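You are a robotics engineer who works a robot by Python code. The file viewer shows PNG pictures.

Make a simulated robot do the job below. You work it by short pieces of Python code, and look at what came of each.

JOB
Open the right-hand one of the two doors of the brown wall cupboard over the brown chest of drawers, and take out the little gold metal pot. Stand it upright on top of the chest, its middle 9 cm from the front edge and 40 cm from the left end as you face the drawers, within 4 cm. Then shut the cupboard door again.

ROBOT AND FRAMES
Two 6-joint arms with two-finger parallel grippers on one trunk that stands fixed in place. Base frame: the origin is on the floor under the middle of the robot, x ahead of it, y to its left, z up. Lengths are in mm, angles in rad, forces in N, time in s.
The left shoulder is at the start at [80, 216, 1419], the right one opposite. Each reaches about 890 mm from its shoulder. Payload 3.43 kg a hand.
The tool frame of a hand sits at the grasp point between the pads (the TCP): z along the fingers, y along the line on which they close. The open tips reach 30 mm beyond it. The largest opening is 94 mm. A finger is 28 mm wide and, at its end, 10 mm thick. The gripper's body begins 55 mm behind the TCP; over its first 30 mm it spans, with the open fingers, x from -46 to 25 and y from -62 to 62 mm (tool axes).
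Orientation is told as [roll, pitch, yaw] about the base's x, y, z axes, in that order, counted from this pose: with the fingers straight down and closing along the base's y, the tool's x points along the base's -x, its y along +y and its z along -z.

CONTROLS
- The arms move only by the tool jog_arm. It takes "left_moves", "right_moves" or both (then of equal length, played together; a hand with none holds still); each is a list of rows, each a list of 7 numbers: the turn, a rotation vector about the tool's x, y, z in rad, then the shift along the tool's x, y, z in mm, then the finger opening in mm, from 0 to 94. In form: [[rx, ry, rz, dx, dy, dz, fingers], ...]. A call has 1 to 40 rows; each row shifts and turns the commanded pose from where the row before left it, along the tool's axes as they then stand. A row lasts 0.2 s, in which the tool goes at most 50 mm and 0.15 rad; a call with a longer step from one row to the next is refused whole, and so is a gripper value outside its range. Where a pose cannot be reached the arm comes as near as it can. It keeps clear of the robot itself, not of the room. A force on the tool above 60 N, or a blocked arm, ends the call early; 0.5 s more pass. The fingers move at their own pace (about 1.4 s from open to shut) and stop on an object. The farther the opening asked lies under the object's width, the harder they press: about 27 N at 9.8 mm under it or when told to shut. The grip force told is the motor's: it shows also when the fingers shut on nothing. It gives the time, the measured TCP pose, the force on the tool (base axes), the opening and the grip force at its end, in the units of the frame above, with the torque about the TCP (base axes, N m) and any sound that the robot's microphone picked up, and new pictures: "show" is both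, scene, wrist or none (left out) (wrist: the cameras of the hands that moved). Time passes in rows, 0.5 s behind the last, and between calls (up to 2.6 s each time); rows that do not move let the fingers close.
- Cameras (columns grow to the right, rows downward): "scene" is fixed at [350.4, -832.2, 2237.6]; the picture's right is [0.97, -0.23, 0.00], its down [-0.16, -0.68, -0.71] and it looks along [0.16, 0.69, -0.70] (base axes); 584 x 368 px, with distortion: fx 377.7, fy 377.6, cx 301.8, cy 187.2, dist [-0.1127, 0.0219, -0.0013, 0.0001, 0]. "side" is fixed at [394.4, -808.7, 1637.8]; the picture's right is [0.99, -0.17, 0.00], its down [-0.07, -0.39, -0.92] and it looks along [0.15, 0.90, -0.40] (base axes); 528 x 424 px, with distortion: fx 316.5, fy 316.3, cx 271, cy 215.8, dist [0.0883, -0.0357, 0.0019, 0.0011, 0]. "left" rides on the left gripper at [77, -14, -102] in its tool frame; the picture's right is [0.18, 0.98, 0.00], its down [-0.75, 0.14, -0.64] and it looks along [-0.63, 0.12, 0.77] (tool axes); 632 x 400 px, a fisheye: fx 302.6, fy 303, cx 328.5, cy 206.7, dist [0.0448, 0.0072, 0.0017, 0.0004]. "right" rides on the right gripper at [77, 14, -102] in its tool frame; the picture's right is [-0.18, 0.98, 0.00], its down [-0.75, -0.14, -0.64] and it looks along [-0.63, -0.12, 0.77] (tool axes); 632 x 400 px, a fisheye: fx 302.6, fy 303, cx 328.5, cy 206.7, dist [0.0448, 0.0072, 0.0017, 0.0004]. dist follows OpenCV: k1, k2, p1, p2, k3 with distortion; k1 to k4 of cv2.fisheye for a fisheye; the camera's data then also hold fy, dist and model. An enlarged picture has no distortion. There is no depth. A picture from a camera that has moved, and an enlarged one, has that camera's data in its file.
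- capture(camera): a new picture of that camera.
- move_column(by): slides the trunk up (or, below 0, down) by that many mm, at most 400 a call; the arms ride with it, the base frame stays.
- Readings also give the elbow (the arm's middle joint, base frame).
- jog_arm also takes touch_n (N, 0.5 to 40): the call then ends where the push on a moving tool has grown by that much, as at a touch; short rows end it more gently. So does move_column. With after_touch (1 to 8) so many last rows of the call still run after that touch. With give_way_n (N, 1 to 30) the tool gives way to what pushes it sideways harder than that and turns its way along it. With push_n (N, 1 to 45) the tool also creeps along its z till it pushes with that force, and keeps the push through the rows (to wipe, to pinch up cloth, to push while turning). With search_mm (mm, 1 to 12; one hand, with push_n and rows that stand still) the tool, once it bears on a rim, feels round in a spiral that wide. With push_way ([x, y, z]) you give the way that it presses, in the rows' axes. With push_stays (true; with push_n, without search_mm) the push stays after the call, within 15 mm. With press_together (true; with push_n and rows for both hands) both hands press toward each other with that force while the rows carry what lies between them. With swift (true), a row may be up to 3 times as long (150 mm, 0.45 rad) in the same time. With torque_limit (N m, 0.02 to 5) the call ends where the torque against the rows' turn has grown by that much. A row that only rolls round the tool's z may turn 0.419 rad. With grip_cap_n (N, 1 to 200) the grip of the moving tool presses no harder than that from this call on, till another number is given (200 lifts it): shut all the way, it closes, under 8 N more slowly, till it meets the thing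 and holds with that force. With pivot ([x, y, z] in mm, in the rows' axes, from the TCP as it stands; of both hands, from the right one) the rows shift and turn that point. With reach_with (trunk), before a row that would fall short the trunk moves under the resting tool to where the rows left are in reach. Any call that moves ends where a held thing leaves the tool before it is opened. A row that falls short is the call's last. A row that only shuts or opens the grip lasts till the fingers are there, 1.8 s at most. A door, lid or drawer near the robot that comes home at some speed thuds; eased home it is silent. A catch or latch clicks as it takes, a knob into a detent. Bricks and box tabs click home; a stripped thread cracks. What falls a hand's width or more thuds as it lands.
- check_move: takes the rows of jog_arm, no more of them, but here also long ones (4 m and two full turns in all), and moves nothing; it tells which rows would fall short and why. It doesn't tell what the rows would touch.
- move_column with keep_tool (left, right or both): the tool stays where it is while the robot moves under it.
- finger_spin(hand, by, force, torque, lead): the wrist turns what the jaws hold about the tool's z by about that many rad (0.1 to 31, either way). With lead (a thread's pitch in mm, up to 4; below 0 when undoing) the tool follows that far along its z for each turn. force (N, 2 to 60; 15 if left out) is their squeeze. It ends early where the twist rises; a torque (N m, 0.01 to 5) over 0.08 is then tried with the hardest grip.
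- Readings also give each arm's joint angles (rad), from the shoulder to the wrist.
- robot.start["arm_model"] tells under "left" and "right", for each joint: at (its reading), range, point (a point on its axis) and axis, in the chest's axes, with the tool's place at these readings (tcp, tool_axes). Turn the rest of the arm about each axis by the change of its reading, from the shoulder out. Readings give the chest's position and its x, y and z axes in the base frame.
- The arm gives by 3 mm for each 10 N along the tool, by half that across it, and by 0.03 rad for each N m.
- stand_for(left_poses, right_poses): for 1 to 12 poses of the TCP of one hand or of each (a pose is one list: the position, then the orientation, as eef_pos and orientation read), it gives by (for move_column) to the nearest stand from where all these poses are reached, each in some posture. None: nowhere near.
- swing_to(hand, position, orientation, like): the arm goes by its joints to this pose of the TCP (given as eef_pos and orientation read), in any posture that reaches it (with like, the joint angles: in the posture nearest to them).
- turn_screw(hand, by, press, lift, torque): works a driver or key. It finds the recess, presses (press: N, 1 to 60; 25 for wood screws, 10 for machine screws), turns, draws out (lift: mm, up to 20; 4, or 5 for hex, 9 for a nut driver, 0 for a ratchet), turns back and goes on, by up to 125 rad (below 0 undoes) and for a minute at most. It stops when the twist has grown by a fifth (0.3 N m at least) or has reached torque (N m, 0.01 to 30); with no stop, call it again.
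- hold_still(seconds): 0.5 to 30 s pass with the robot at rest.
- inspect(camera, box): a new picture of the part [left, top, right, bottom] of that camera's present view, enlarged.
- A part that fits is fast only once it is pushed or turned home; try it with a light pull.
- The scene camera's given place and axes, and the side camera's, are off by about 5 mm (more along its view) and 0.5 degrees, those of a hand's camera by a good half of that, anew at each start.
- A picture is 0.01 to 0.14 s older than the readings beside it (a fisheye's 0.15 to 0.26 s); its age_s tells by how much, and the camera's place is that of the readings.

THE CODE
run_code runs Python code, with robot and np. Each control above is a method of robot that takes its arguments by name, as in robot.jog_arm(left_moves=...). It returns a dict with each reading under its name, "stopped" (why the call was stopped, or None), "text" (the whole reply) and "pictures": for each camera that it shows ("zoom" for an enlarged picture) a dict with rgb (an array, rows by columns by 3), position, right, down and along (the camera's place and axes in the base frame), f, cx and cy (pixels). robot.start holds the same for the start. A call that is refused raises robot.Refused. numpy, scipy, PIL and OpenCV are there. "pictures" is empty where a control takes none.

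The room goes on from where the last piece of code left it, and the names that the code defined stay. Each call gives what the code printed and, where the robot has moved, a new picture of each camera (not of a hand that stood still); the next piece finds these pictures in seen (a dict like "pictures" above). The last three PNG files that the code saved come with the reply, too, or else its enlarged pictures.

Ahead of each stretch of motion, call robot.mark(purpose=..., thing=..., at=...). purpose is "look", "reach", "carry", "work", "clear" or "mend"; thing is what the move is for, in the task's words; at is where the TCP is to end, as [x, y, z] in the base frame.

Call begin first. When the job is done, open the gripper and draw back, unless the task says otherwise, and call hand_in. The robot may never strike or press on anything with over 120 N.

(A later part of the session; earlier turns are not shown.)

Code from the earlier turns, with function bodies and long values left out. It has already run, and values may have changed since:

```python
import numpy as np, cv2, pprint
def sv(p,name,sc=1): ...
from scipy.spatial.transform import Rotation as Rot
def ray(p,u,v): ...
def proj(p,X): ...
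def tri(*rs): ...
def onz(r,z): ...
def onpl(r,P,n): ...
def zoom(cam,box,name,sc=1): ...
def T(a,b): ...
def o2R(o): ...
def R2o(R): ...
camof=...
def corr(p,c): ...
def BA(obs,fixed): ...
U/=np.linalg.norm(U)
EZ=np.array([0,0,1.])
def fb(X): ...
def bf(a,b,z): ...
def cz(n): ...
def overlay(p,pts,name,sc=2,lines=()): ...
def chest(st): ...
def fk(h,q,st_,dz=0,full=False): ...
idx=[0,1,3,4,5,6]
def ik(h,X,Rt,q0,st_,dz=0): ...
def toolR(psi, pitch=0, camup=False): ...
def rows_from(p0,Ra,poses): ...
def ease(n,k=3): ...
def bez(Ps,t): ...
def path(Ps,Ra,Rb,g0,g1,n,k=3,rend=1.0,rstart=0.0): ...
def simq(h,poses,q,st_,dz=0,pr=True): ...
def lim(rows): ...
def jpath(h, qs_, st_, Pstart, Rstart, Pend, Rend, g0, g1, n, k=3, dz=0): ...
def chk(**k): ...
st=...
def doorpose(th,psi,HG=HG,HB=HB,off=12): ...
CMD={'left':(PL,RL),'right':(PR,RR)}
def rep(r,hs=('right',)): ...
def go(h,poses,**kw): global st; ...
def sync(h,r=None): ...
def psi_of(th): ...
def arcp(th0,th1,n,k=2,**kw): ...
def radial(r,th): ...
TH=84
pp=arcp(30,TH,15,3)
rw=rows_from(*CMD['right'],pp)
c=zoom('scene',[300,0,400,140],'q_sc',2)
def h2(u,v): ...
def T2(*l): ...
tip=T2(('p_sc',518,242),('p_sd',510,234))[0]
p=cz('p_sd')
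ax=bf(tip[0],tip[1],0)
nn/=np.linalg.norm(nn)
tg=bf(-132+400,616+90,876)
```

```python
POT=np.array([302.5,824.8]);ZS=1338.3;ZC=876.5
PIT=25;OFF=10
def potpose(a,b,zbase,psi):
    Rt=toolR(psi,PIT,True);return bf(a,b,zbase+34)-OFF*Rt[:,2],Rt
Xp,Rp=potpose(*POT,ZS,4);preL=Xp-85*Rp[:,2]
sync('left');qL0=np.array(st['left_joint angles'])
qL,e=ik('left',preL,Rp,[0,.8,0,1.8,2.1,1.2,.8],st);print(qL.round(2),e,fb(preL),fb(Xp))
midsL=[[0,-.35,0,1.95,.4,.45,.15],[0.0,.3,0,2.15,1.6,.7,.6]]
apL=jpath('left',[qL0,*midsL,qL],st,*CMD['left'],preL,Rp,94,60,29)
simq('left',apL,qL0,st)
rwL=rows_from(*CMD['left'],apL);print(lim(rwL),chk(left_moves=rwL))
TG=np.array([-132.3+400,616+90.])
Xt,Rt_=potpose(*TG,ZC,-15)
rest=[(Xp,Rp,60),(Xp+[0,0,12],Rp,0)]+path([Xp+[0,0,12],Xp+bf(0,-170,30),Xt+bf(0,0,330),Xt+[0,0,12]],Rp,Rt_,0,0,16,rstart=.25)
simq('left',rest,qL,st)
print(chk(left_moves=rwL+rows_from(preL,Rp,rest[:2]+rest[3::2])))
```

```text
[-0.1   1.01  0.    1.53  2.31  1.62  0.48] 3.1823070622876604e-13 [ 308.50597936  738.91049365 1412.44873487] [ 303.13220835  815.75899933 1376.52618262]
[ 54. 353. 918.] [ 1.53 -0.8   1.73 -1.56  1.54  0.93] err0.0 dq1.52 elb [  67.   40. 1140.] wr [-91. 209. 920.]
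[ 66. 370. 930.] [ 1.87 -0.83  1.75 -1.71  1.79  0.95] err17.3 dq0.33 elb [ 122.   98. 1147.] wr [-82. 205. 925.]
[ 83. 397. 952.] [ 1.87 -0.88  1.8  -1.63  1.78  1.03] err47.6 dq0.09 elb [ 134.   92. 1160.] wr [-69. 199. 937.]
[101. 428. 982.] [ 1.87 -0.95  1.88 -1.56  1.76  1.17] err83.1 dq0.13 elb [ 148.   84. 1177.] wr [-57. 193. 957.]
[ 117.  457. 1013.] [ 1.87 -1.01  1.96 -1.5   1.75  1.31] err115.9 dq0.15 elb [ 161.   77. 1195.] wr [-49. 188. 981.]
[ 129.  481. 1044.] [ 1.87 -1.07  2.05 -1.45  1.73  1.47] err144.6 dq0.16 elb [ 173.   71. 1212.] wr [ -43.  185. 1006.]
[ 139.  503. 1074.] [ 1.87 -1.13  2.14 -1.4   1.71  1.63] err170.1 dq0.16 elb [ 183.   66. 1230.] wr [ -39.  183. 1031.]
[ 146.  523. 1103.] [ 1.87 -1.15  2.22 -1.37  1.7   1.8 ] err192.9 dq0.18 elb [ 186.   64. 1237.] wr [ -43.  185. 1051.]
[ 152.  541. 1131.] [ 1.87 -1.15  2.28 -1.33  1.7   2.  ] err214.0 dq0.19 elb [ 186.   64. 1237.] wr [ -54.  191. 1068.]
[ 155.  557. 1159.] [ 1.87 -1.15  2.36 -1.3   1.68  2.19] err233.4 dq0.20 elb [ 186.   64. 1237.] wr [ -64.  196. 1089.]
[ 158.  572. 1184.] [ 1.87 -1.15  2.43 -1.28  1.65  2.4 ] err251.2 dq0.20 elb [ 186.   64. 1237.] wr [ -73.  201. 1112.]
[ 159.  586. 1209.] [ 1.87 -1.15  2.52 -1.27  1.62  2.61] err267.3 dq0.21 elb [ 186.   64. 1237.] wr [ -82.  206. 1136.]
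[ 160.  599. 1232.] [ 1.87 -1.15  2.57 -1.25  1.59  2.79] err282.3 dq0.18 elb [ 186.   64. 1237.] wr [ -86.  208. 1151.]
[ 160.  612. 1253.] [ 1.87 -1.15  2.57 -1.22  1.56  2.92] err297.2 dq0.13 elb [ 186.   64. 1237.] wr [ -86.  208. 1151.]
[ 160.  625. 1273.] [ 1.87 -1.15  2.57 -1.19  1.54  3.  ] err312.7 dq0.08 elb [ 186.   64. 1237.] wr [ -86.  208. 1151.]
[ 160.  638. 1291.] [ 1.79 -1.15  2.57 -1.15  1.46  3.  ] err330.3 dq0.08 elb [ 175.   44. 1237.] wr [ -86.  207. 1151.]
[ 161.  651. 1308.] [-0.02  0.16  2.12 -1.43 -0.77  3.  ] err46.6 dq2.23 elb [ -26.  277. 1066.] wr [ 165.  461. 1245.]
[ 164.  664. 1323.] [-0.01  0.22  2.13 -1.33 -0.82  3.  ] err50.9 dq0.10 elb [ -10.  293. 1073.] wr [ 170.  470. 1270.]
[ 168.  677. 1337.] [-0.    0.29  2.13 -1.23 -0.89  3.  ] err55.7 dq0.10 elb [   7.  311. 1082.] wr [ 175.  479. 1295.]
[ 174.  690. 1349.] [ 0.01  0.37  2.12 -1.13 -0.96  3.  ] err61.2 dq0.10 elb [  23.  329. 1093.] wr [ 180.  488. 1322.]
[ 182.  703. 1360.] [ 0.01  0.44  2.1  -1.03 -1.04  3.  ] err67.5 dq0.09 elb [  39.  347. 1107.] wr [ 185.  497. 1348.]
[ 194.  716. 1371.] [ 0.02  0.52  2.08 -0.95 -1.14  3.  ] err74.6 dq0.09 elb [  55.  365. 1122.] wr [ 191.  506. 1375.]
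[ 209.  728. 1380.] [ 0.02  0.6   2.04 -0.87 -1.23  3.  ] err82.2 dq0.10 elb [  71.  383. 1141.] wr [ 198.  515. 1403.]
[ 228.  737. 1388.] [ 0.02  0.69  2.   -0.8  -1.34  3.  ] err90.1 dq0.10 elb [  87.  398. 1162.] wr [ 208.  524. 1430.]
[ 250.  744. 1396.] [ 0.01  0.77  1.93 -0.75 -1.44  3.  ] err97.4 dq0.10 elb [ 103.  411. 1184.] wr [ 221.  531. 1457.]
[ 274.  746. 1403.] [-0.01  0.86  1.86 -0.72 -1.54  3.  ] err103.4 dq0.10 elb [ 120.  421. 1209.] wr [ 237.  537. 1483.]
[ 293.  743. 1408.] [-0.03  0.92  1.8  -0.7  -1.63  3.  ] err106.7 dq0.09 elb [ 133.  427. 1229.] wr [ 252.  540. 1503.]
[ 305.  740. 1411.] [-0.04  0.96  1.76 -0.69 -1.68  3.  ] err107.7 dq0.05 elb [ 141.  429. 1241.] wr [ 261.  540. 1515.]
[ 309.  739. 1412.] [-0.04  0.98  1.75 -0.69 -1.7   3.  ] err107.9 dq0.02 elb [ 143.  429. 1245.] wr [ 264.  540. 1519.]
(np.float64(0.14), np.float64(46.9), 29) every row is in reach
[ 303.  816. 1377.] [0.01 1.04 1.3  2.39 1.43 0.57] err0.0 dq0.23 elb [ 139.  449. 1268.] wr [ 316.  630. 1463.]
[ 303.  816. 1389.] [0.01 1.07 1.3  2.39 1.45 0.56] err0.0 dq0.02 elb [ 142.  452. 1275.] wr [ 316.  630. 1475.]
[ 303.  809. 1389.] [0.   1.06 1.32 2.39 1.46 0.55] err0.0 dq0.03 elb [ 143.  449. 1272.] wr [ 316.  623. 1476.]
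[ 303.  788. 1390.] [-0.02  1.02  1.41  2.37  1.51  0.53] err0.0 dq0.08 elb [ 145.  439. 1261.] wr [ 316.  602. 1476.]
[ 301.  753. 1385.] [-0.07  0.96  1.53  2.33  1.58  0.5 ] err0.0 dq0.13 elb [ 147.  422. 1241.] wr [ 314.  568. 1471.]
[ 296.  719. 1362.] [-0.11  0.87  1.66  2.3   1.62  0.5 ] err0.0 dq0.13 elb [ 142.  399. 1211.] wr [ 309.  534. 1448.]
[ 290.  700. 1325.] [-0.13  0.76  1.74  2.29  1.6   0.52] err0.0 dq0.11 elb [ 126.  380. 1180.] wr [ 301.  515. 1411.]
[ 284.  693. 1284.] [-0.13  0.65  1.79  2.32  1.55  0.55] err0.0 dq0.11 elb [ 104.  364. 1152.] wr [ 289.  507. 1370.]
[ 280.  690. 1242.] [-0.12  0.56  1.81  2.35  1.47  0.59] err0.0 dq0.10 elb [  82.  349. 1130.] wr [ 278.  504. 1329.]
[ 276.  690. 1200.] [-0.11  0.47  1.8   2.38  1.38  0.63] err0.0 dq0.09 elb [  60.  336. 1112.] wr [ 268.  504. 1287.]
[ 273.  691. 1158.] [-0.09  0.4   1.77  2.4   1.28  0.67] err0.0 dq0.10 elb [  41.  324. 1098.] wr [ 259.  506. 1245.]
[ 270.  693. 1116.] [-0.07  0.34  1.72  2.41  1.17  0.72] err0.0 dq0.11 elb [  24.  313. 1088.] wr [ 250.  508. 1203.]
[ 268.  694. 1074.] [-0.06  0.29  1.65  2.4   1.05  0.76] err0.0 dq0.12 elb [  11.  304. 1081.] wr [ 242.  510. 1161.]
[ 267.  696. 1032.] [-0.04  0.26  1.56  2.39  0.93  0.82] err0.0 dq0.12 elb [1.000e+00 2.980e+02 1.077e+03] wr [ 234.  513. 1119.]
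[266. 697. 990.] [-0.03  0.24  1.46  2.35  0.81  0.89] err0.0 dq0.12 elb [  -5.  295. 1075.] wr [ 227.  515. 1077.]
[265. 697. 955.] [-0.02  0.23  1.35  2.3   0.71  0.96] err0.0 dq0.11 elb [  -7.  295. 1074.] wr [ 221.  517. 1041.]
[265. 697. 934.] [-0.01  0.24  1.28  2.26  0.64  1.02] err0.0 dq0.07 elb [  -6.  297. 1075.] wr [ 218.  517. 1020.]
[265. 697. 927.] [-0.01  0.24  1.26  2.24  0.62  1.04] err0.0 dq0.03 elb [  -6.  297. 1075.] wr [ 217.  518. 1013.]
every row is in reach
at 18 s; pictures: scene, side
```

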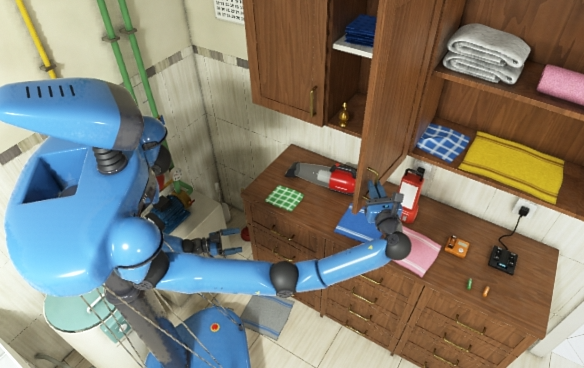

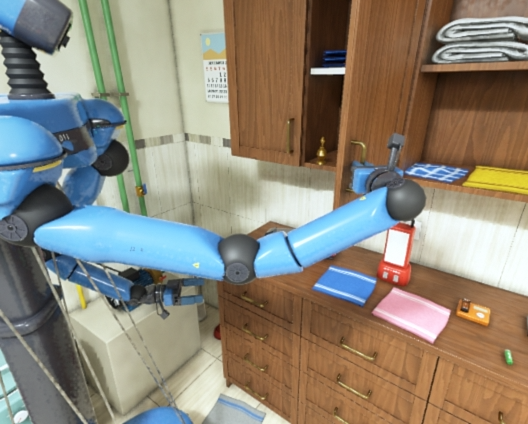

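```python
preL=Xp-100*Rp[:,2]
qL,e=ik('left',preL,Rp,qL,st)
qv,e=ik('left',bf(318,575,1440),toolR(2,PIT-5,True),qL,st);print(qL.round(2),qv.round(2),e)
midsL=[[-.05,-.45,0,1.95,.3,.45,.1],[-.30,.15,0,2.3,1.2,.55,.45],qv]
apL=jpath('left',[qL0,*midsL,qL],st,*CMD['left'],preL,Rp,94,60,31)
def hullpts(X,Rt,g=94):
    L=[[x,y,30] for x in(-14,14) for y in(-g/2-10,g/2+10)]+[[x,y,z] for x in(-46,25) for y in(-62,62) for z in(-55,-120)]+[[x,y,z] for x in(60,100) for y in(-35,35) for z in(-85,-125)]+[[x,y,-205] for x in(-50,50) for y in(-50,50)]
    return fb(X+np.array(L)@Rt.T)
qq=None
for i,(X,Rt,g) in enumerate(apL):
    H=hullpts(X,Rt,g)
    if i>=2:
        qq,e=ik('left',X,Rt,qL0 if qq is None else qq,st)
    print(i,fb(X).round(),fb(Rt[:,2]).round(2),'a',H[:,0].min().round(),H[:,0].max().round(),'bmax',H[:,1].max().round(),'zmin',H[:,2].min().round(),None if qq is None else qq[idx].round(2))
rwL=rows_from(*CMD['left'],apL);print(lim(rwL),chk(left_moves=rwL))
```

```text
[-0.12  1.01  0.    1.56  2.29  1.65  0.46] [-0.4   0.91  0.    1.89  2.02  1.78  0.33] 2.774754470871863e-13
0 [ 54. 353. 918.] [ 0.71  0.7  -0.01] a -127.0 116.0 bmax 415.0 zmin 819.0 None
1 [ 66. 368. 930.] [0.7  0.71 0.02] a -116.0 128.0 bmax 429.0 zmin 826.0 None
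2 [ 84. 391. 952.] [0.69 0.72 0.08] a -99.0 146.0 bmax 451.0 zmin 839.0 [-0.07 -0.72  1.78  0.16  0.6  -0.05]
3 [105. 416. 982.] [0.67 0.73 0.16] a -79.0 167.0 bmax 475.0 zmin 858.0 [-0.06 -0.66  1.82  0.18  0.59  0.01]
4 [ 125.  438. 1014.] [0.64 0.73 0.24] a -58.0 186.0 bmax 497.0 zmin 881.0 [-0.06 -0.6   1.86  0.23  0.58  0.05]
5 [ 143.  458. 1048.] [0.6  0.73 0.32] a -37.0 202.0 bmax 516.0 zmin 908.0 [-0.07 -0.54  1.89  0.3   0.58  0.08]
6 [ 157.  474. 1082.] [0.56 0.73 0.4 ] a -17.0 213.0 bmax 532.0 zmin 936.0 [-0.09 -0.48  1.92  0.36  0.58  0.1 ]
7 [ 169.  487. 1114.] [0.52 0.72 0.46] a 4.0 221.0 bmax 545.0 zmin 958.0 [-0.1  -0.42  1.94  0.43  0.59  0.13]
8 [ 179.  498. 1146.] [0.47 0.71 0.52] a 24.0 232.0 bmax 556.0 zmin 979.0 [-0.12 -0.36  1.96  0.5   0.6   0.15]
9 [ 187.  508. 1176.] [0.41 0.71 0.57] a 44.0 249.0 bmax 566.0 zmin 1001.0 [-0.13 -0.3   1.98  0.57  0.62  0.17]
10 [ 192.  516. 1205.] [0.35 0.71 0.62] a 64.0 262.0 bmax 574.0 zmin 1025.0 [-0.14 -0.24  2.    0.64  0.64  0.19]
11 [ 197.  524. 1232.] [0.28 0.7  0.65] a 85.0 272.0 bmax 581.0 zmin 1049.0 [-0.16 -0.19  2.01  0.71  0.67  0.21]
12 [ 199.  531. 1257.] [0.22 0.71 0.67] a 106.0 279.0 bmax 588.0 zmin 1075.0 [-0.17 -0.13  2.02  0.78  0.7   0.23]
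13 [ 201.  538. 1281.] [0.15 0.71 0.69] a 116.0 291.0 bmax 594.0 zmin 1103.0 [-0.19 -0.07  2.03  0.86  0.73  0.24]
14 [ 202.  545. 1302.] [0.08 0.72 0.69] a 126.0 300.0 bmax 601.0 zmin 1120.0 [-0.2  -0.01  2.04  0.93  0.77  0.26]
15 [ 203.  552. 1322.] [0.01 0.74 0.68] a 137.0 308.0 bmax 607.0 zmin 1136.0 [-0.21  0.05  2.04  1.    0.81  0.27]
16 [ 204.  560. 1339.] [-0.05  0.75  0.66] a 138.0 315.0 bmax 613.0 zmin 1153.0 [-0.22  0.11  2.04  1.08  0.85  0.29]
17 [ 205.  568. 1354.] [-0.11  0.78  0.62] a 139.0 321.0 bmax 620.0 zmin 1172.0 [-0.24  0.17  2.04  1.16  0.9   0.3 ]
18 [ 207.  576. 1367.] [-0.16  0.8   0.57] a 142.0 326.0 bmax 627.0 zmin 1192.0 [-0.25  0.24  2.03  1.24  0.95  0.31]
19 [ 211.  585. 1378.] [-0.2   0.83  0.52] a 147.0 329.0 bmax 635.0 zmin 1213.0 [-0.26  0.3   2.02  1.32  1.01  0.32]
20 [ 216.  594. 1388.] [-0.23  0.86  0.44] a 154.0 332.0 bmax 642.0 zmin 1235.0 [-0.26  0.37  2.01  1.41  1.07  0.34]
21 [ 223.  604. 1396.] [-0.25  0.9   0.36] a 163.0 341.0 bmax 650.0 zmin 1259.0 [-0.27  0.44  1.99  1.49  1.14  0.35]
22 [ 233.  613. 1402.] [-0.26  0.93  0.27] a 174.0 349.0 bmax 657.0 zmin 1285.0 [-0.28  0.51  1.97  1.58  1.21  0.36]
23 [ 245.  623. 1408.] [-0.25  0.95  0.17] a 188.0 356.0 bmax 665.0 zmin 1312.0 [-0.28  0.58  1.94  1.67  1.28  0.37]
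24 [ 259.  633. 1413.] [-0.22  0.97  0.07] a 203.0 362.0 bmax 672.0 zmin 1341.0 [-0.28  0.66  1.91  1.77  1.36  0.38]
25 [ 275.  643. 1418.] [-0.19  0.98 -0.05] a 219.0 368.0 bmax 681.0 zmin 1366.0 [-0.27  0.74  1.86  1.87  1.44  0.39]
26 [ 291.  654. 1422.] [-0.14  0.98 -0.16] a 235.0 373.0 bmax 691.0 zmin 1380.0 [-0.26  0.82  1.81  1.98  1.53  0.4 ]
27 [ 306.  670. 1425.] [-0.1   0.96 -0.28] a 249.0 380.0 bmax 707.0 zmin 1394.0 [-0.23  0.9   1.73  2.1   1.61  0.41]
28 [ 314.  696. 1424.] [-0.07  0.92 -0.38] a 255.0 384.0 bmax 732.0 zmin 1399.0 [-0.17  0.98  1.64  2.22  1.66  0.44]
29 [ 311.  718. 1420.] [-0.06  0.91 -0.42] a 252.0 382.0 bmax 754.0 zmin 1395.0 [-0.13  1.01  1.58  2.28  1.66  0.46]
30 [ 309.  725. 1419.] [-0.06  0.9  -0.42] a 250.0 380.0 bmax 761.0 zmin 1393.0 [-0.12  1.01  1.56  2.29  1.65  0.46]
(np.float64(0.133), np.float64(44.3), 31) every row is in reach
at 18 s; pictures: scene, side
```

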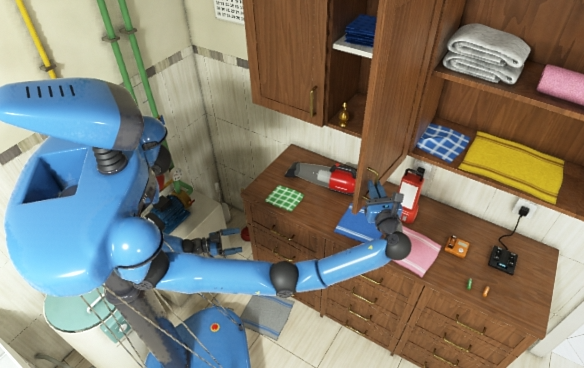

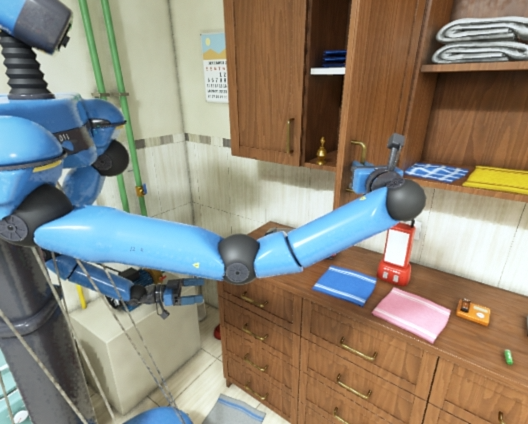

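```python
midsL=[[-.05,-.45,0,1.9,.7,.3,.15],[-.30,.1,0,2.15,1.8,.45,.45],qv]
apL=jpath('left',[qL0,*midsL,qL],st,*CMD['left'],preL,Rp,94,60,29)
qq=None;ok=True
for i,(X,Rt,g) in enumerate(apL):
    H=hullpts(X,Rt,g)
    if i>=2: qq,e=ik('left',X,Rt,qL0 if qq is None else qq,st)
    if (H[:,1].max()>715 and H[:,0].min()<235) or (H[:,1].max()>570 and H[:,2].min()<940) or H[:,0].max()>470: ok=False
    if i%2==0: print(i,fb(X).round(),fb(Rt[:,2]).round(2),'a',H[:,0].min().round(),H[:,0].max().round(),'bmax',H[:,1].max().round(),'zmin',H[:,2].min().round(),None if qq is None else qq[idx].round(2))
rwL=rows_from(*CMD['left'],apL);c=chk(left_moves=rwL);l=lim(rwL);print(l,c,ok)
if ok and c.startswith('every') and l[0]<.15 and l[1]<50:
    robot.mark(purpose='reach',thing='little gold metal pot',at=[float(v) for v in Xp])
    r=go('left',apL);rep(r,('right',))
```

```text
0 [ 53. 353. 916.] [ 0.71  0.71 -0.02] a -127.0 115.0 bmax 415.0 zmin 817.0 None
2 [ 75. 394. 938.] [0.66 0.75 0.03] a -105.0 138.0 bmax 454.0 zmin 829.0 [-0.08 -0.72  1.77  0.26  0.58 -0.05]
4 [108. 442. 977.] [0.6  0.79 0.12] a -70.0 169.0 bmax 500.0 zmin 857.0 [-0.06 -0.62  1.82  0.4   0.53  0.05]
6 [ 139.  480. 1022.] [0.55 0.81 0.21] a -32.0 194.0 bmax 536.0 zmin 899.0 [-0.08 -0.51  1.86  0.58  0.51  0.11]
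8 [ 168.  510. 1071.] [0.49 0.82 0.29] a 10.0 219.0 bmax 564.0 zmin 944.0 [-0.11 -0.4   1.9   0.75  0.52  0.16]
10 [ 192.  534. 1121.] [0.41 0.83 0.37] a 56.0 252.0 bmax 586.0 zmin 986.0 [-0.14 -0.29  1.93  0.92  0.55  0.2 ]
12 [ 213.  555. 1172.] [0.32 0.85 0.43] a 94.0 283.0 bmax 605.0 zmin 1037.0 [-0.17 -0.17  1.95  1.09  0.6   0.24]
14 [ 229.  574. 1220.] [0.22 0.87 0.45] a 120.0 313.0 bmax 621.0 zmin 1074.0 [-0.2  -0.04  1.97  1.25  0.67  0.27]
16 [ 243.  591. 1265.] [0.12 0.89 0.43] a 149.0 334.0 bmax 635.0 zmin 1114.0 [-0.22  0.09  1.97  1.41  0.77  0.3 ]
18 [ 257.  607. 1305.] [0.03 0.93 0.36] a 176.0 346.0 bmax 648.0 zmin 1165.0 [-0.25  0.24  1.96  1.57  0.9   0.33]
20 [ 273.  623. 1340.] [-0.04  0.97  0.24] a 198.0 354.0 bmax 660.0 zmin 1226.0 [-0.27  0.4   1.94  1.73  1.06  0.35]
22 [ 291.  637. 1372.] [-0.07  1.    0.06] a 223.0 366.0 bmax 671.0 zmin 1298.0 [-0.28  0.58  1.89  1.89  1.25  0.37]
24 [ 311.  654. 1402.] [-0.06  0.99 -0.16] a 248.0 382.0 bmax 688.0 zmin 1359.0 [-0.26  0.78  1.81  2.05  1.47  0.39]
26 [ 316.  696. 1422.] [-0.06  0.92 -0.38] a 257.0 385.0 bmax 731.0 zmin 1397.0 [-0.18  0.98  1.64  2.23  1.66  0.44]
28 [ 309.  725. 1419.] [-0.06  0.9  -0.42] a 250.0 380.0 bmax 761.0 zmin 1393.0 [-0.12  1.01  1.56  2.29  1.65  0.46]
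(np.float64(0.137), np.float64(35.9), 29) every row is in reach True
stopped None t 25.3 {}
left pos [ 307.6  728.6 1417.6] cmd [ 309.5  725.3 1418.8] rot err [-0.    -0.003 -0.001] F [ 0.4 -0.3 -0.9] M [0.01 0.01 0.01] gap 59.9 0.1 q [-0.096, 1.019, 0.0, 1.527, 2.318, 1.628, 0.476]
stopped None t 25.3 {}
right pos [ 597.8  441.8 1440.8] cmd [ 600.2  441.6 1440. ] rot err [ 0.007 -0.003 -0.005] F [0.4 2.5 0.5] M [-0.06 -0.06 -0.05] gap 10.0 27.2 q [0.145, 1.189, 0.0, 0.887, -1.546, 1.616, -1.072]
at 25 s; pictures: scene, right, left, side
```

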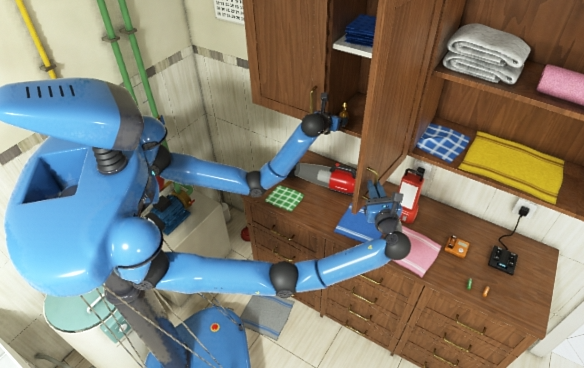

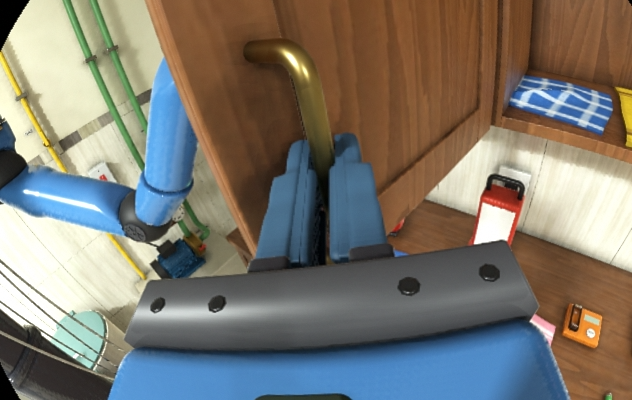

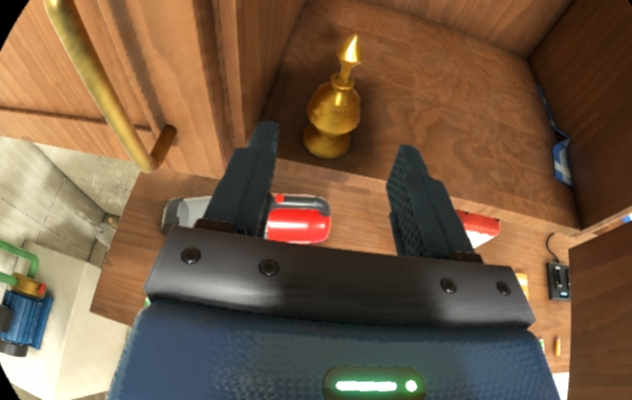

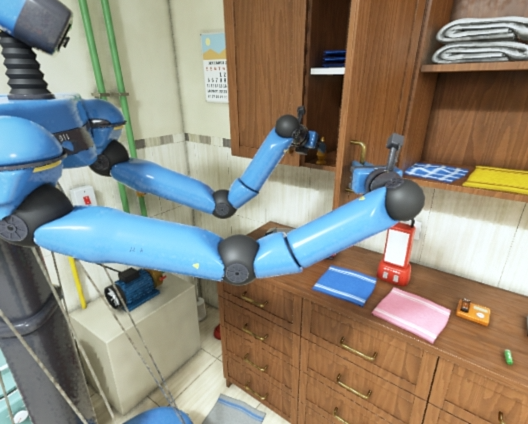

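```python
p=zoom('left',[230,15,450,215],'l1')
Xm=np.array(st['left_eef_pos']);Rm=o2R(st['left_orientation'])
circ=lambda d,z:[bf(POT[0]+d/2*np.cos(t),POT[1]+d/2*np.sin(t),z) for t in np.linspace(0,6.29,30)]
overlay(p,[bf(*POT,1438.9),bf(244.3,795.5,1338.3)]+[Xm+Rm@[x,y,30] for y in(-30,30) for x in (-10,0,10)],'o1.png',lines=[circ(39.6,1370.1),circ(39.2,1339.2),circ(17.5,1424.8)])
```

```text
at 25 s; pictures: l1.png, o1.png
```

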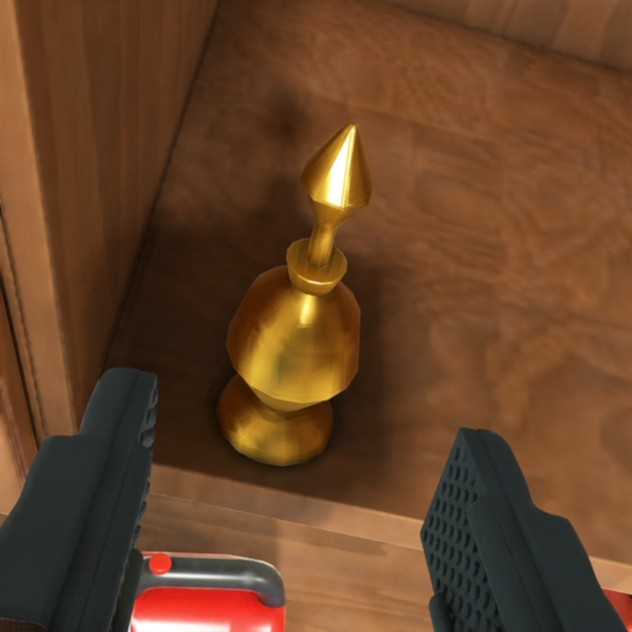

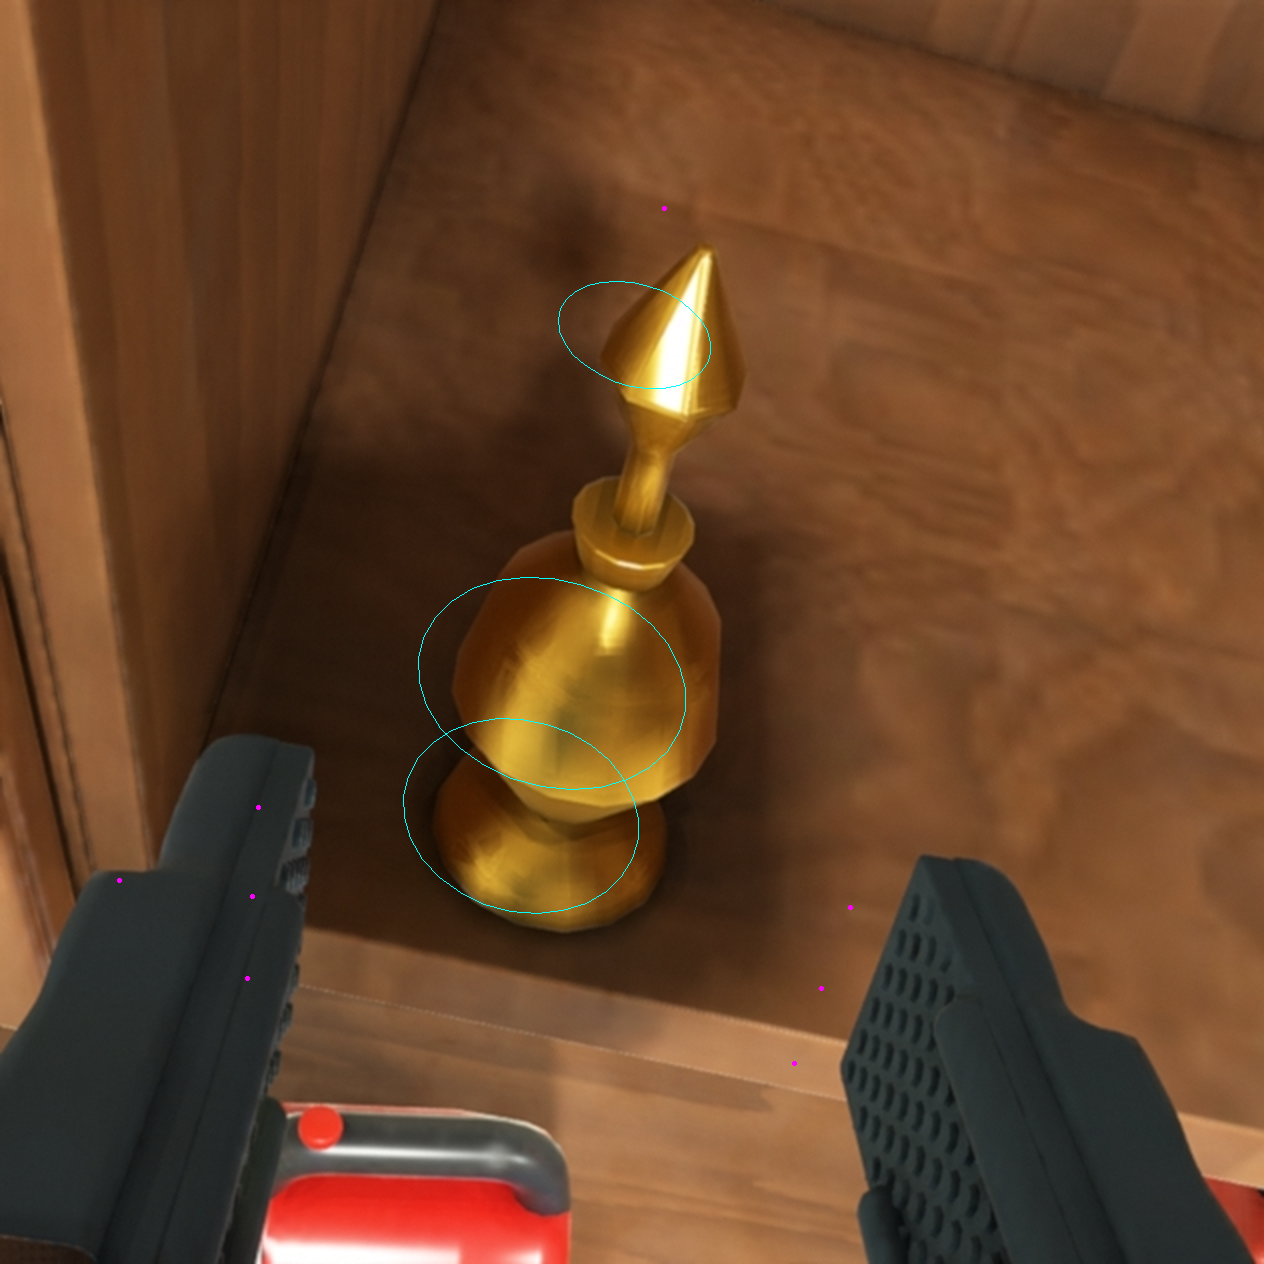

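```python
sync('left')
Xp2=Xp+bf(0,-1.5,-1)
pp=path([CMD['left'][0],Xp2],CMD['left'][1],Rp,60,58,8,k=3)+[(Xp2,Rp,58),(Xp2,Rp,0)]
robot.mark(purpose='reach',thing='little gold metal pot',at=[float(v) for v in Xp2])
r=go('left',pp,grip_cap_n=20)
a=zoom('side',[285,112,355,176],'g2_sd',2);camof['g2_sd']='sd'
```

```text
stopped None t 29.1 {}
left pos [ 302.4  814.7 1377.1] cmd [ 303.1  814.3 1375.5] rot err [ 0.006  0.003 -0.001] F [0.8 0.4 3.6] M [ 0.06 -0.1   0.  ] gap 38.6 15.5 q [0.021, 1.051, 0.0, 1.271, 2.395, 1.414, 0.579]
at 29 s; pictures: scene, left, side, g2_sd.png
```

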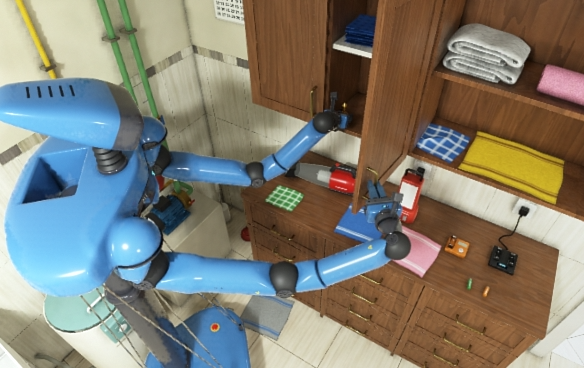

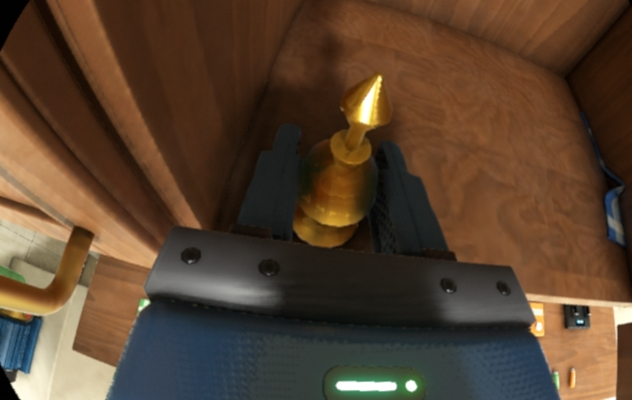

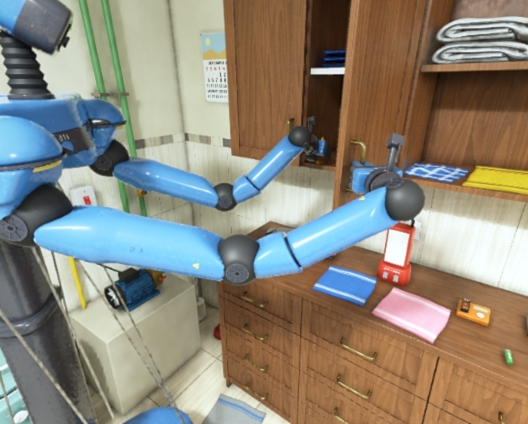

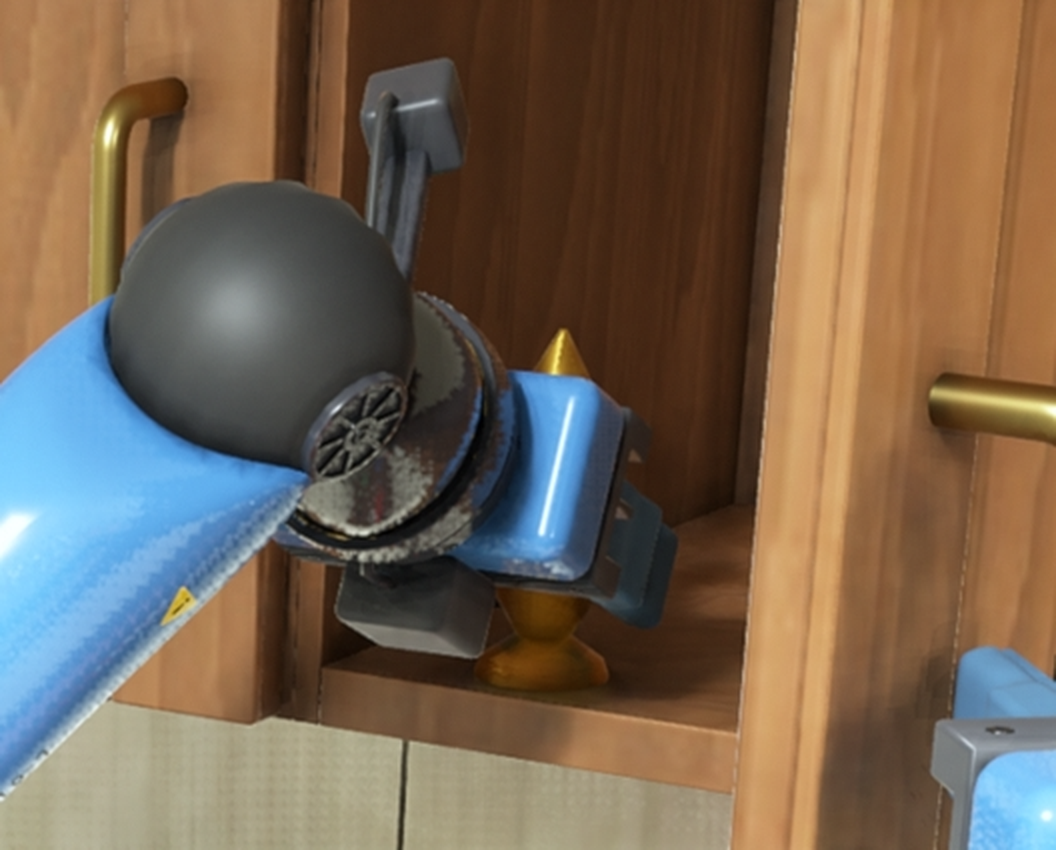

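```python
p=cz('g2_sd')
print('tip',fb(onpl(ray(p,*h2(563,329)),ax,nn)).round(1),'foot',fb(onpl(ray(p,*h2(542,672)),ax,nn)).round(1))
Xm=np.array(st['left_eef_pos']);Rm=o2R(st['left_orientation'])
footT=Rm.T@(bf(*POT,ZS)-Xm);print('foot in tool',footT.round(1))
Rpl=Rot.from_rotvec(np.radians(-19)*EZ).as_matrix()@Rm
Xpl=bf(*TG,ZC)-Rpl@footT;print(fb(Xpl))
X0=CMD['left'][0]
up=[(X0+[0,0,4],Rp,0),(X0+bf(0,-1,12),Rp,0)]
X1=up[-1][0]
pp=up+path([X1,X1+bf(0,-70,25),X1+bf(0,-190,20),Xpl+bf(10,-10,330),Xpl+bf(0,0,150),Xpl+[0,0,18]],Rp,Rpl,0,0,21,k=4,rstart=.25,rend=.9)
for X,Rt,g in pp[:12]:
    H=hullpts(X,Rt,40);ft=fb(X+Rt@footT);print(fb(X).round(),'foot',ft.round(),'amin',H[:,0].min().round(),'bmax',H[:,1].max().round())
rw=rows_from(*CMD['left'],pp);c=chk(left_moves=rw);print(lim(rw),c)
ok=all((fb(X+Rt@footT)[1]<760 or fb(X+Rt@footT)[2]>ZS+1.5) for X,Rt,g in pp)
print(ok)
if ok and c.startswith('every'):
    robot.mark(purpose='carry',thing='little gold metal pot',at=[float(v) for v in Xpl])
    r=go('left',pp);rep(r,('right',))
```

```text
tip [ 301.4  824.3 1439.1] foot [ 301.6  824.4 1339.6]
foot in tool [-31.1   0.8  25.3]
[264.35319938 696.44492068 915.3       ]
[ 303.  814. 1380.] foot [ 303.  824. 1341.] amin 244.0 bmax 849.0
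[ 303.  813. 1388.] foot [ 303.  823. 1349.] amin 244.0 bmax 848.0
[ 303.  809. 1389.] foot [ 303.  819. 1350.] amin 244.0 bmax 844.0
[ 303.  797. 1392.] foot [ 303.  807. 1353.] amin 244.0 bmax 833.0
[ 303.  777. 1396.] foot [ 303.  787. 1357.] amin 244.0 bmax 812.0
[ 302.  748. 1395.] foot [ 302.  758. 1356.] amin 243.0 bmax 784.0
[ 300.  718. 1382.] foot [ 300.  728. 1343.] amin 240.0 bmax 754.0
[ 296.  698. 1357.] foot [ 296.  708. 1318.] amin 237.0 bmax 733.0
[ 292.  687. 1327.] foot [ 292.  697. 1288.] amin 231.0 bmax 721.0
[ 288.  682. 1294.] foot [ 288.  692. 1255.] amin 226.0 bmax 715.0
[ 284.  680. 1262.] foot [ 285.  690. 1223.] amin 220.0 bmax 714.0
[ 280.  681. 1229.] foot [ 282.  691. 1190.] amin 213.0 bmax 715.0
(np.float64(0.03), np.float64(33.0), 23) every row is in reach
True
stopped None t 34.2 {}
left pos [264.8 695.8 935.1] cmd [264.4 696.4 933.3] rot err [ 0.003 -0.001  0.006] F [ 0.8  0.6 -0.4] M [-0.04 -0.    0.02] gap 38.6 16.4 q [0.0, 0.251, 0.0, 1.25, 2.243, 0.62, 1.035]
stopped None t 34.2 {}
right pos [ 597.8  441.8 1440.8] cmd [ 600.2  441.6 1440. ] rot err [ 0.006 -0.002 -0.004] F [-0.9  2.1  1.4] M [ 0.   -0.03 -0.03] gap 10.0 26.8 q [0.145, 1.19, 0.0, 0.885, -1.546, 1.616, -1.072]
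at 34 s; pictures: scene, left, side
```

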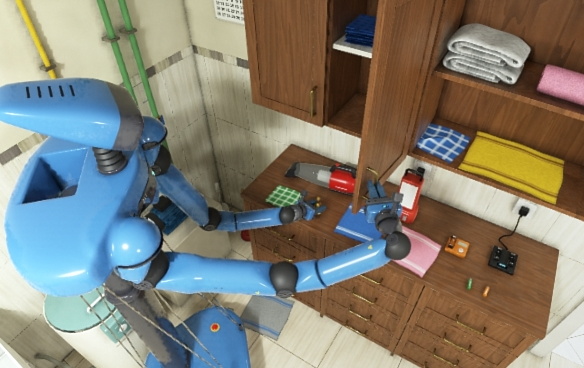

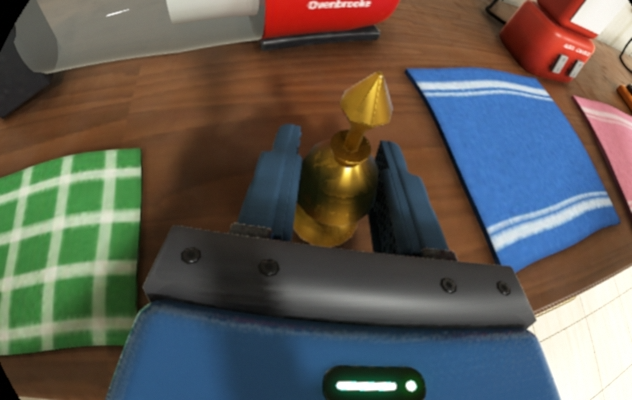

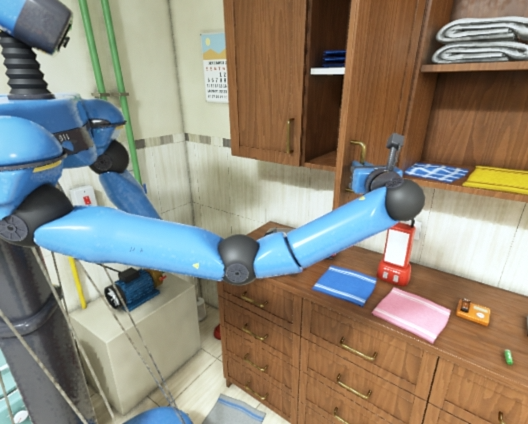

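```python
X0,Rc=CMD['left']
dz=np.cumsum([4,5,4,2,2,1.5,1.5,1.5,1.5,1.5,1.5])
pp=[(X0-[0,0,d],Rc,0) for d in dz]
r=go('left',pp,touch_n=2.5)
print('foot',fb(np.array(r['left_eef_pos'])+o2R(r['left_orientation'])@footT).round(1))
a=zoom('scene',[280,180,345,235],'s_sc',2);camof['s_sc']='sc'
```

```text
stopped stopped in row 7 (left hand): the force on the tool changed by as much as was asked; the commanded pose now lies on the row's line, as far along as the tool got t 36.0 {}
left pos [263.9 697.2 919.9] cmd [263.9 697.2 919.9] rot err [0. 0. 0.] F [ 0.1  0.4 -1.1] M [ 0.   -0.01  0.04] gap 38.6 16.1 q [0.002, 0.264, 0.0, 1.182, 2.178, 0.586, 1.114]
foot [267.2 706.8 881.1]
at 36 s; pictures: scene, left, side, s_sc.png
```

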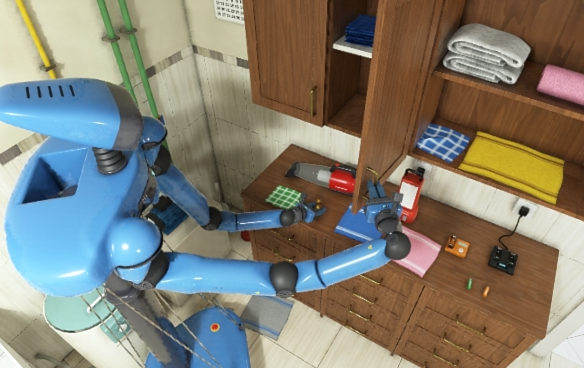

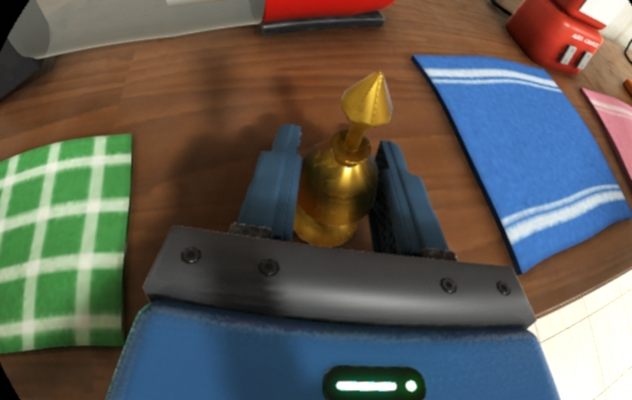

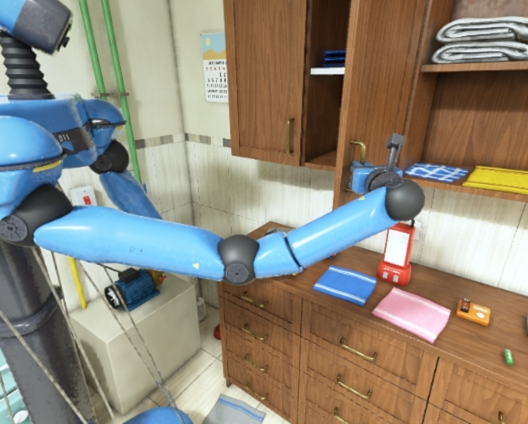

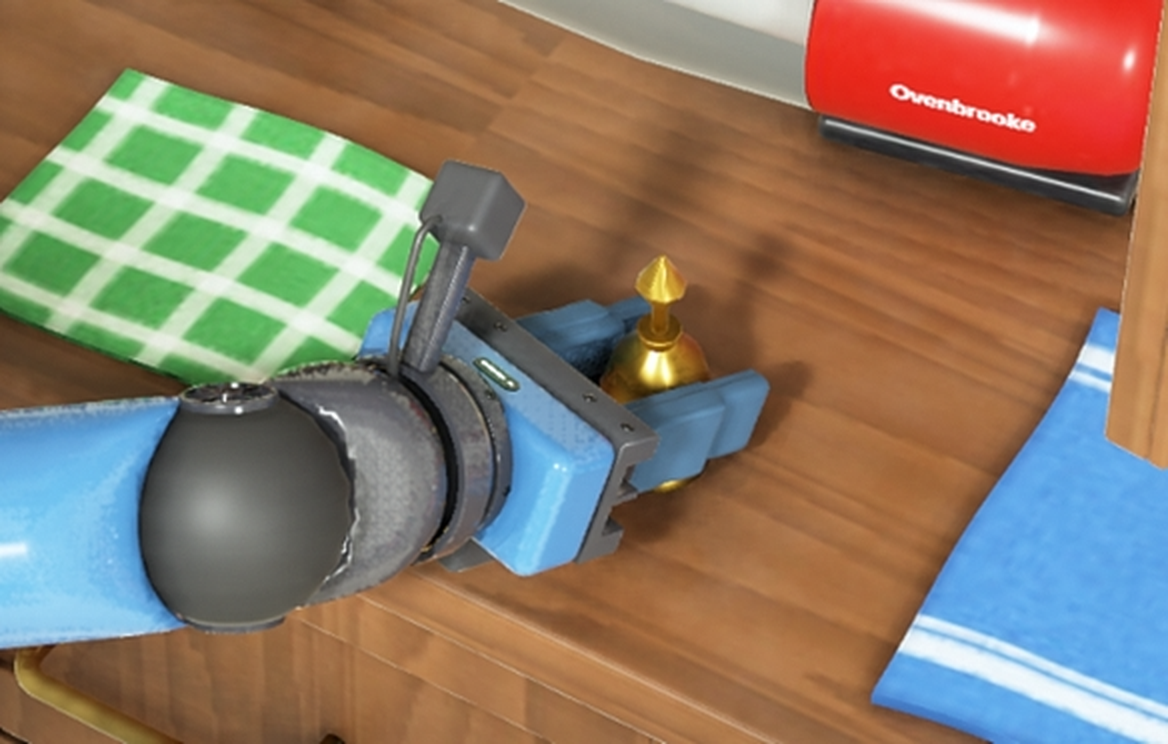

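```python
r=robot.hold_still(seconds=1.0);print(r['text'][:420]);st=r
p=zoom('left',[270,170,390,260],'l2')
```

```text
clock: 37.0
left_eef_pos: [679.9, 306.0, 920.2]
left_orientation: [-0.004, 1.143, -2.62]
left_wrist_force: [-0.1, 0.0, -0.3]
left_mean force: [-0.08, 0.0, -0.76]
left_moment: [-0.03, 0.01, 0.0]
left_finger_gap: 38.6
left_grasp_force: 15.9
left_joint angles: [0.002, 0.264, 0.0, 1.182, 2.178, 0.586, 1.114]
left_elbow: [208.6, 215.7, 1077.6]
right_eef_pos: [734.9, -110.9, 1440.8]
right_orientation: [2.102, 1.561, 0.436]
at 37 s; pictures: scene, side, l2.png
```

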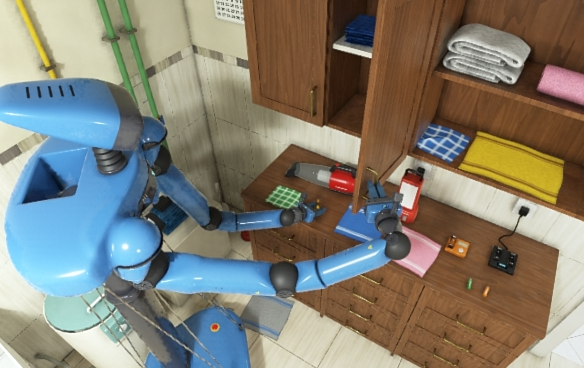

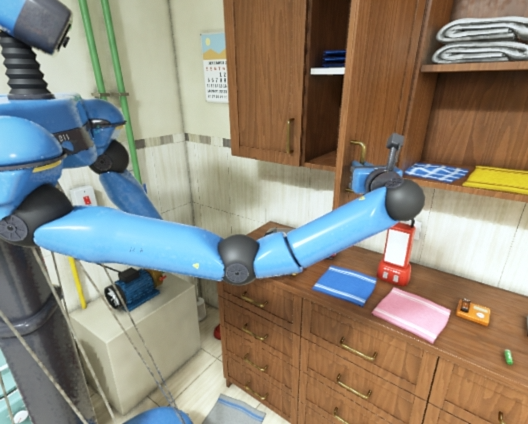

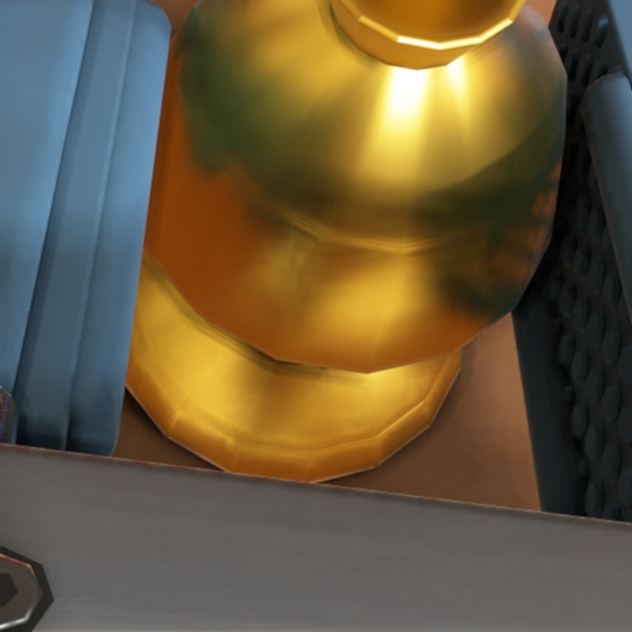

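```python
sync('left');X0,Rc=CMD['left']
pp=[(X0-[0,0,d],Rc,0) for d in (1,2,2,2)]
r=go('left',pp);print(r.get('left_mean force'))
```

```text
stopped None t 37.9 {}
left pos [263.9 695.8 919. ] cmd [263.9 697.3 918.2] rot err [ 0.001 -0.003 -0.001] F [0.4 0.3 1.9] M [-0.02 -0.04  0.02] gap 38.6 16.1 q [0.002, 0.262, 0.0, 1.183, 2.178, 0.585, 1.115]
[0.24, -0.87, 1.06]
at 38 s; pictures: scene, side
```

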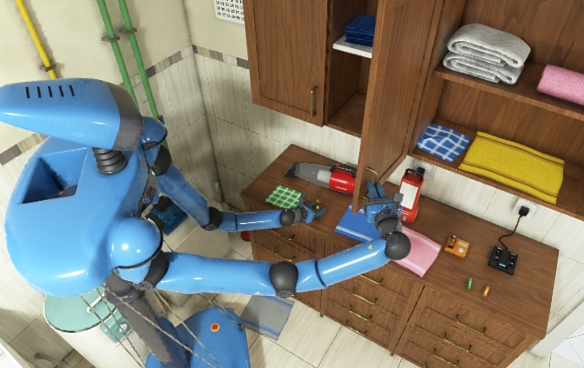

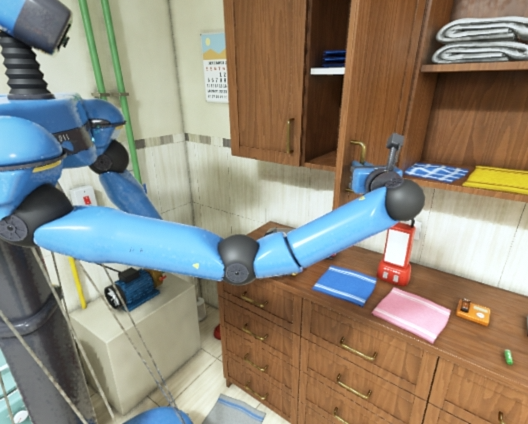

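```python
X0,Rc=CMD['left']
Xe=bf(190,535,985);Re=toolR(-20,PIT,True)
pp=[(X0,Rc,76)]+path([X0,X0-110*Rc[:,2],Xe],Rc,Re,76,94,9,k=3,rstart=.4)
rw=rows_from(*CMD['left'],pp);c=chk(left_moves=rw);print(lim(rw),c)
simq('left',pp[1::2],st['left_joint angles'],st)
if c.startswith('every'):
    robot.mark(purpose='clear',thing='little gold metal pot',at=[float(v) for v in Xe])
    r=go('left',pp)
    a=zoom('scene',[280,180,345,235],'s_sc',2)
```

```text
(np.float64(0.025), np.float64(31.9), 10) every row is in reach
[263. 693. 920.] [-0.01  0.23  1.24  2.19  0.61  1.09] err0.0 dq0.06 elb [  -9.  295. 1074.] wr [ 215.  512. 1005.]
[251. 655. 938.] [-0.06  0.12  1.44  2.25  0.71  1.02] err0.0 dq0.20 elb [ -34.  265. 1063.] wr [ 203.  475. 1023.]
[229. 600. 961.] [-0.13 -0.04  1.7   2.31  0.8   0.94] err0.0 dq0.26 elb [ -76.  226. 1055.] wr [ 176.  422. 1047.]
[202. 552. 979.] [-0.18 -0.19  1.91  2.35  0.85  0.89] err0.0 dq0.21 elb [-121.  193. 1055.] wr [ 141.  376. 1066.]
[190. 535. 985.] [-0.19 -0.25  1.98  2.36  0.85  0.88] err0.0 dq0.07 elb [-138.  182. 1058.] wr [ 126.  360. 1072.]
stopped None t 40.9 {}
left pos [189.2 533.3 984. ] cmd [190. 535. 985.] rot err [0.005 0.001 0.001] F [-0.5 -0.2  0.5] M [ 0.   -0.01  0.02] gap 94.0 0.1 q [-0.175, -0.243, 0.0, 1.96, 2.361, 0.834, 0.876]
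at 41 s; pictures: scene, left, side, s_sc.png
```

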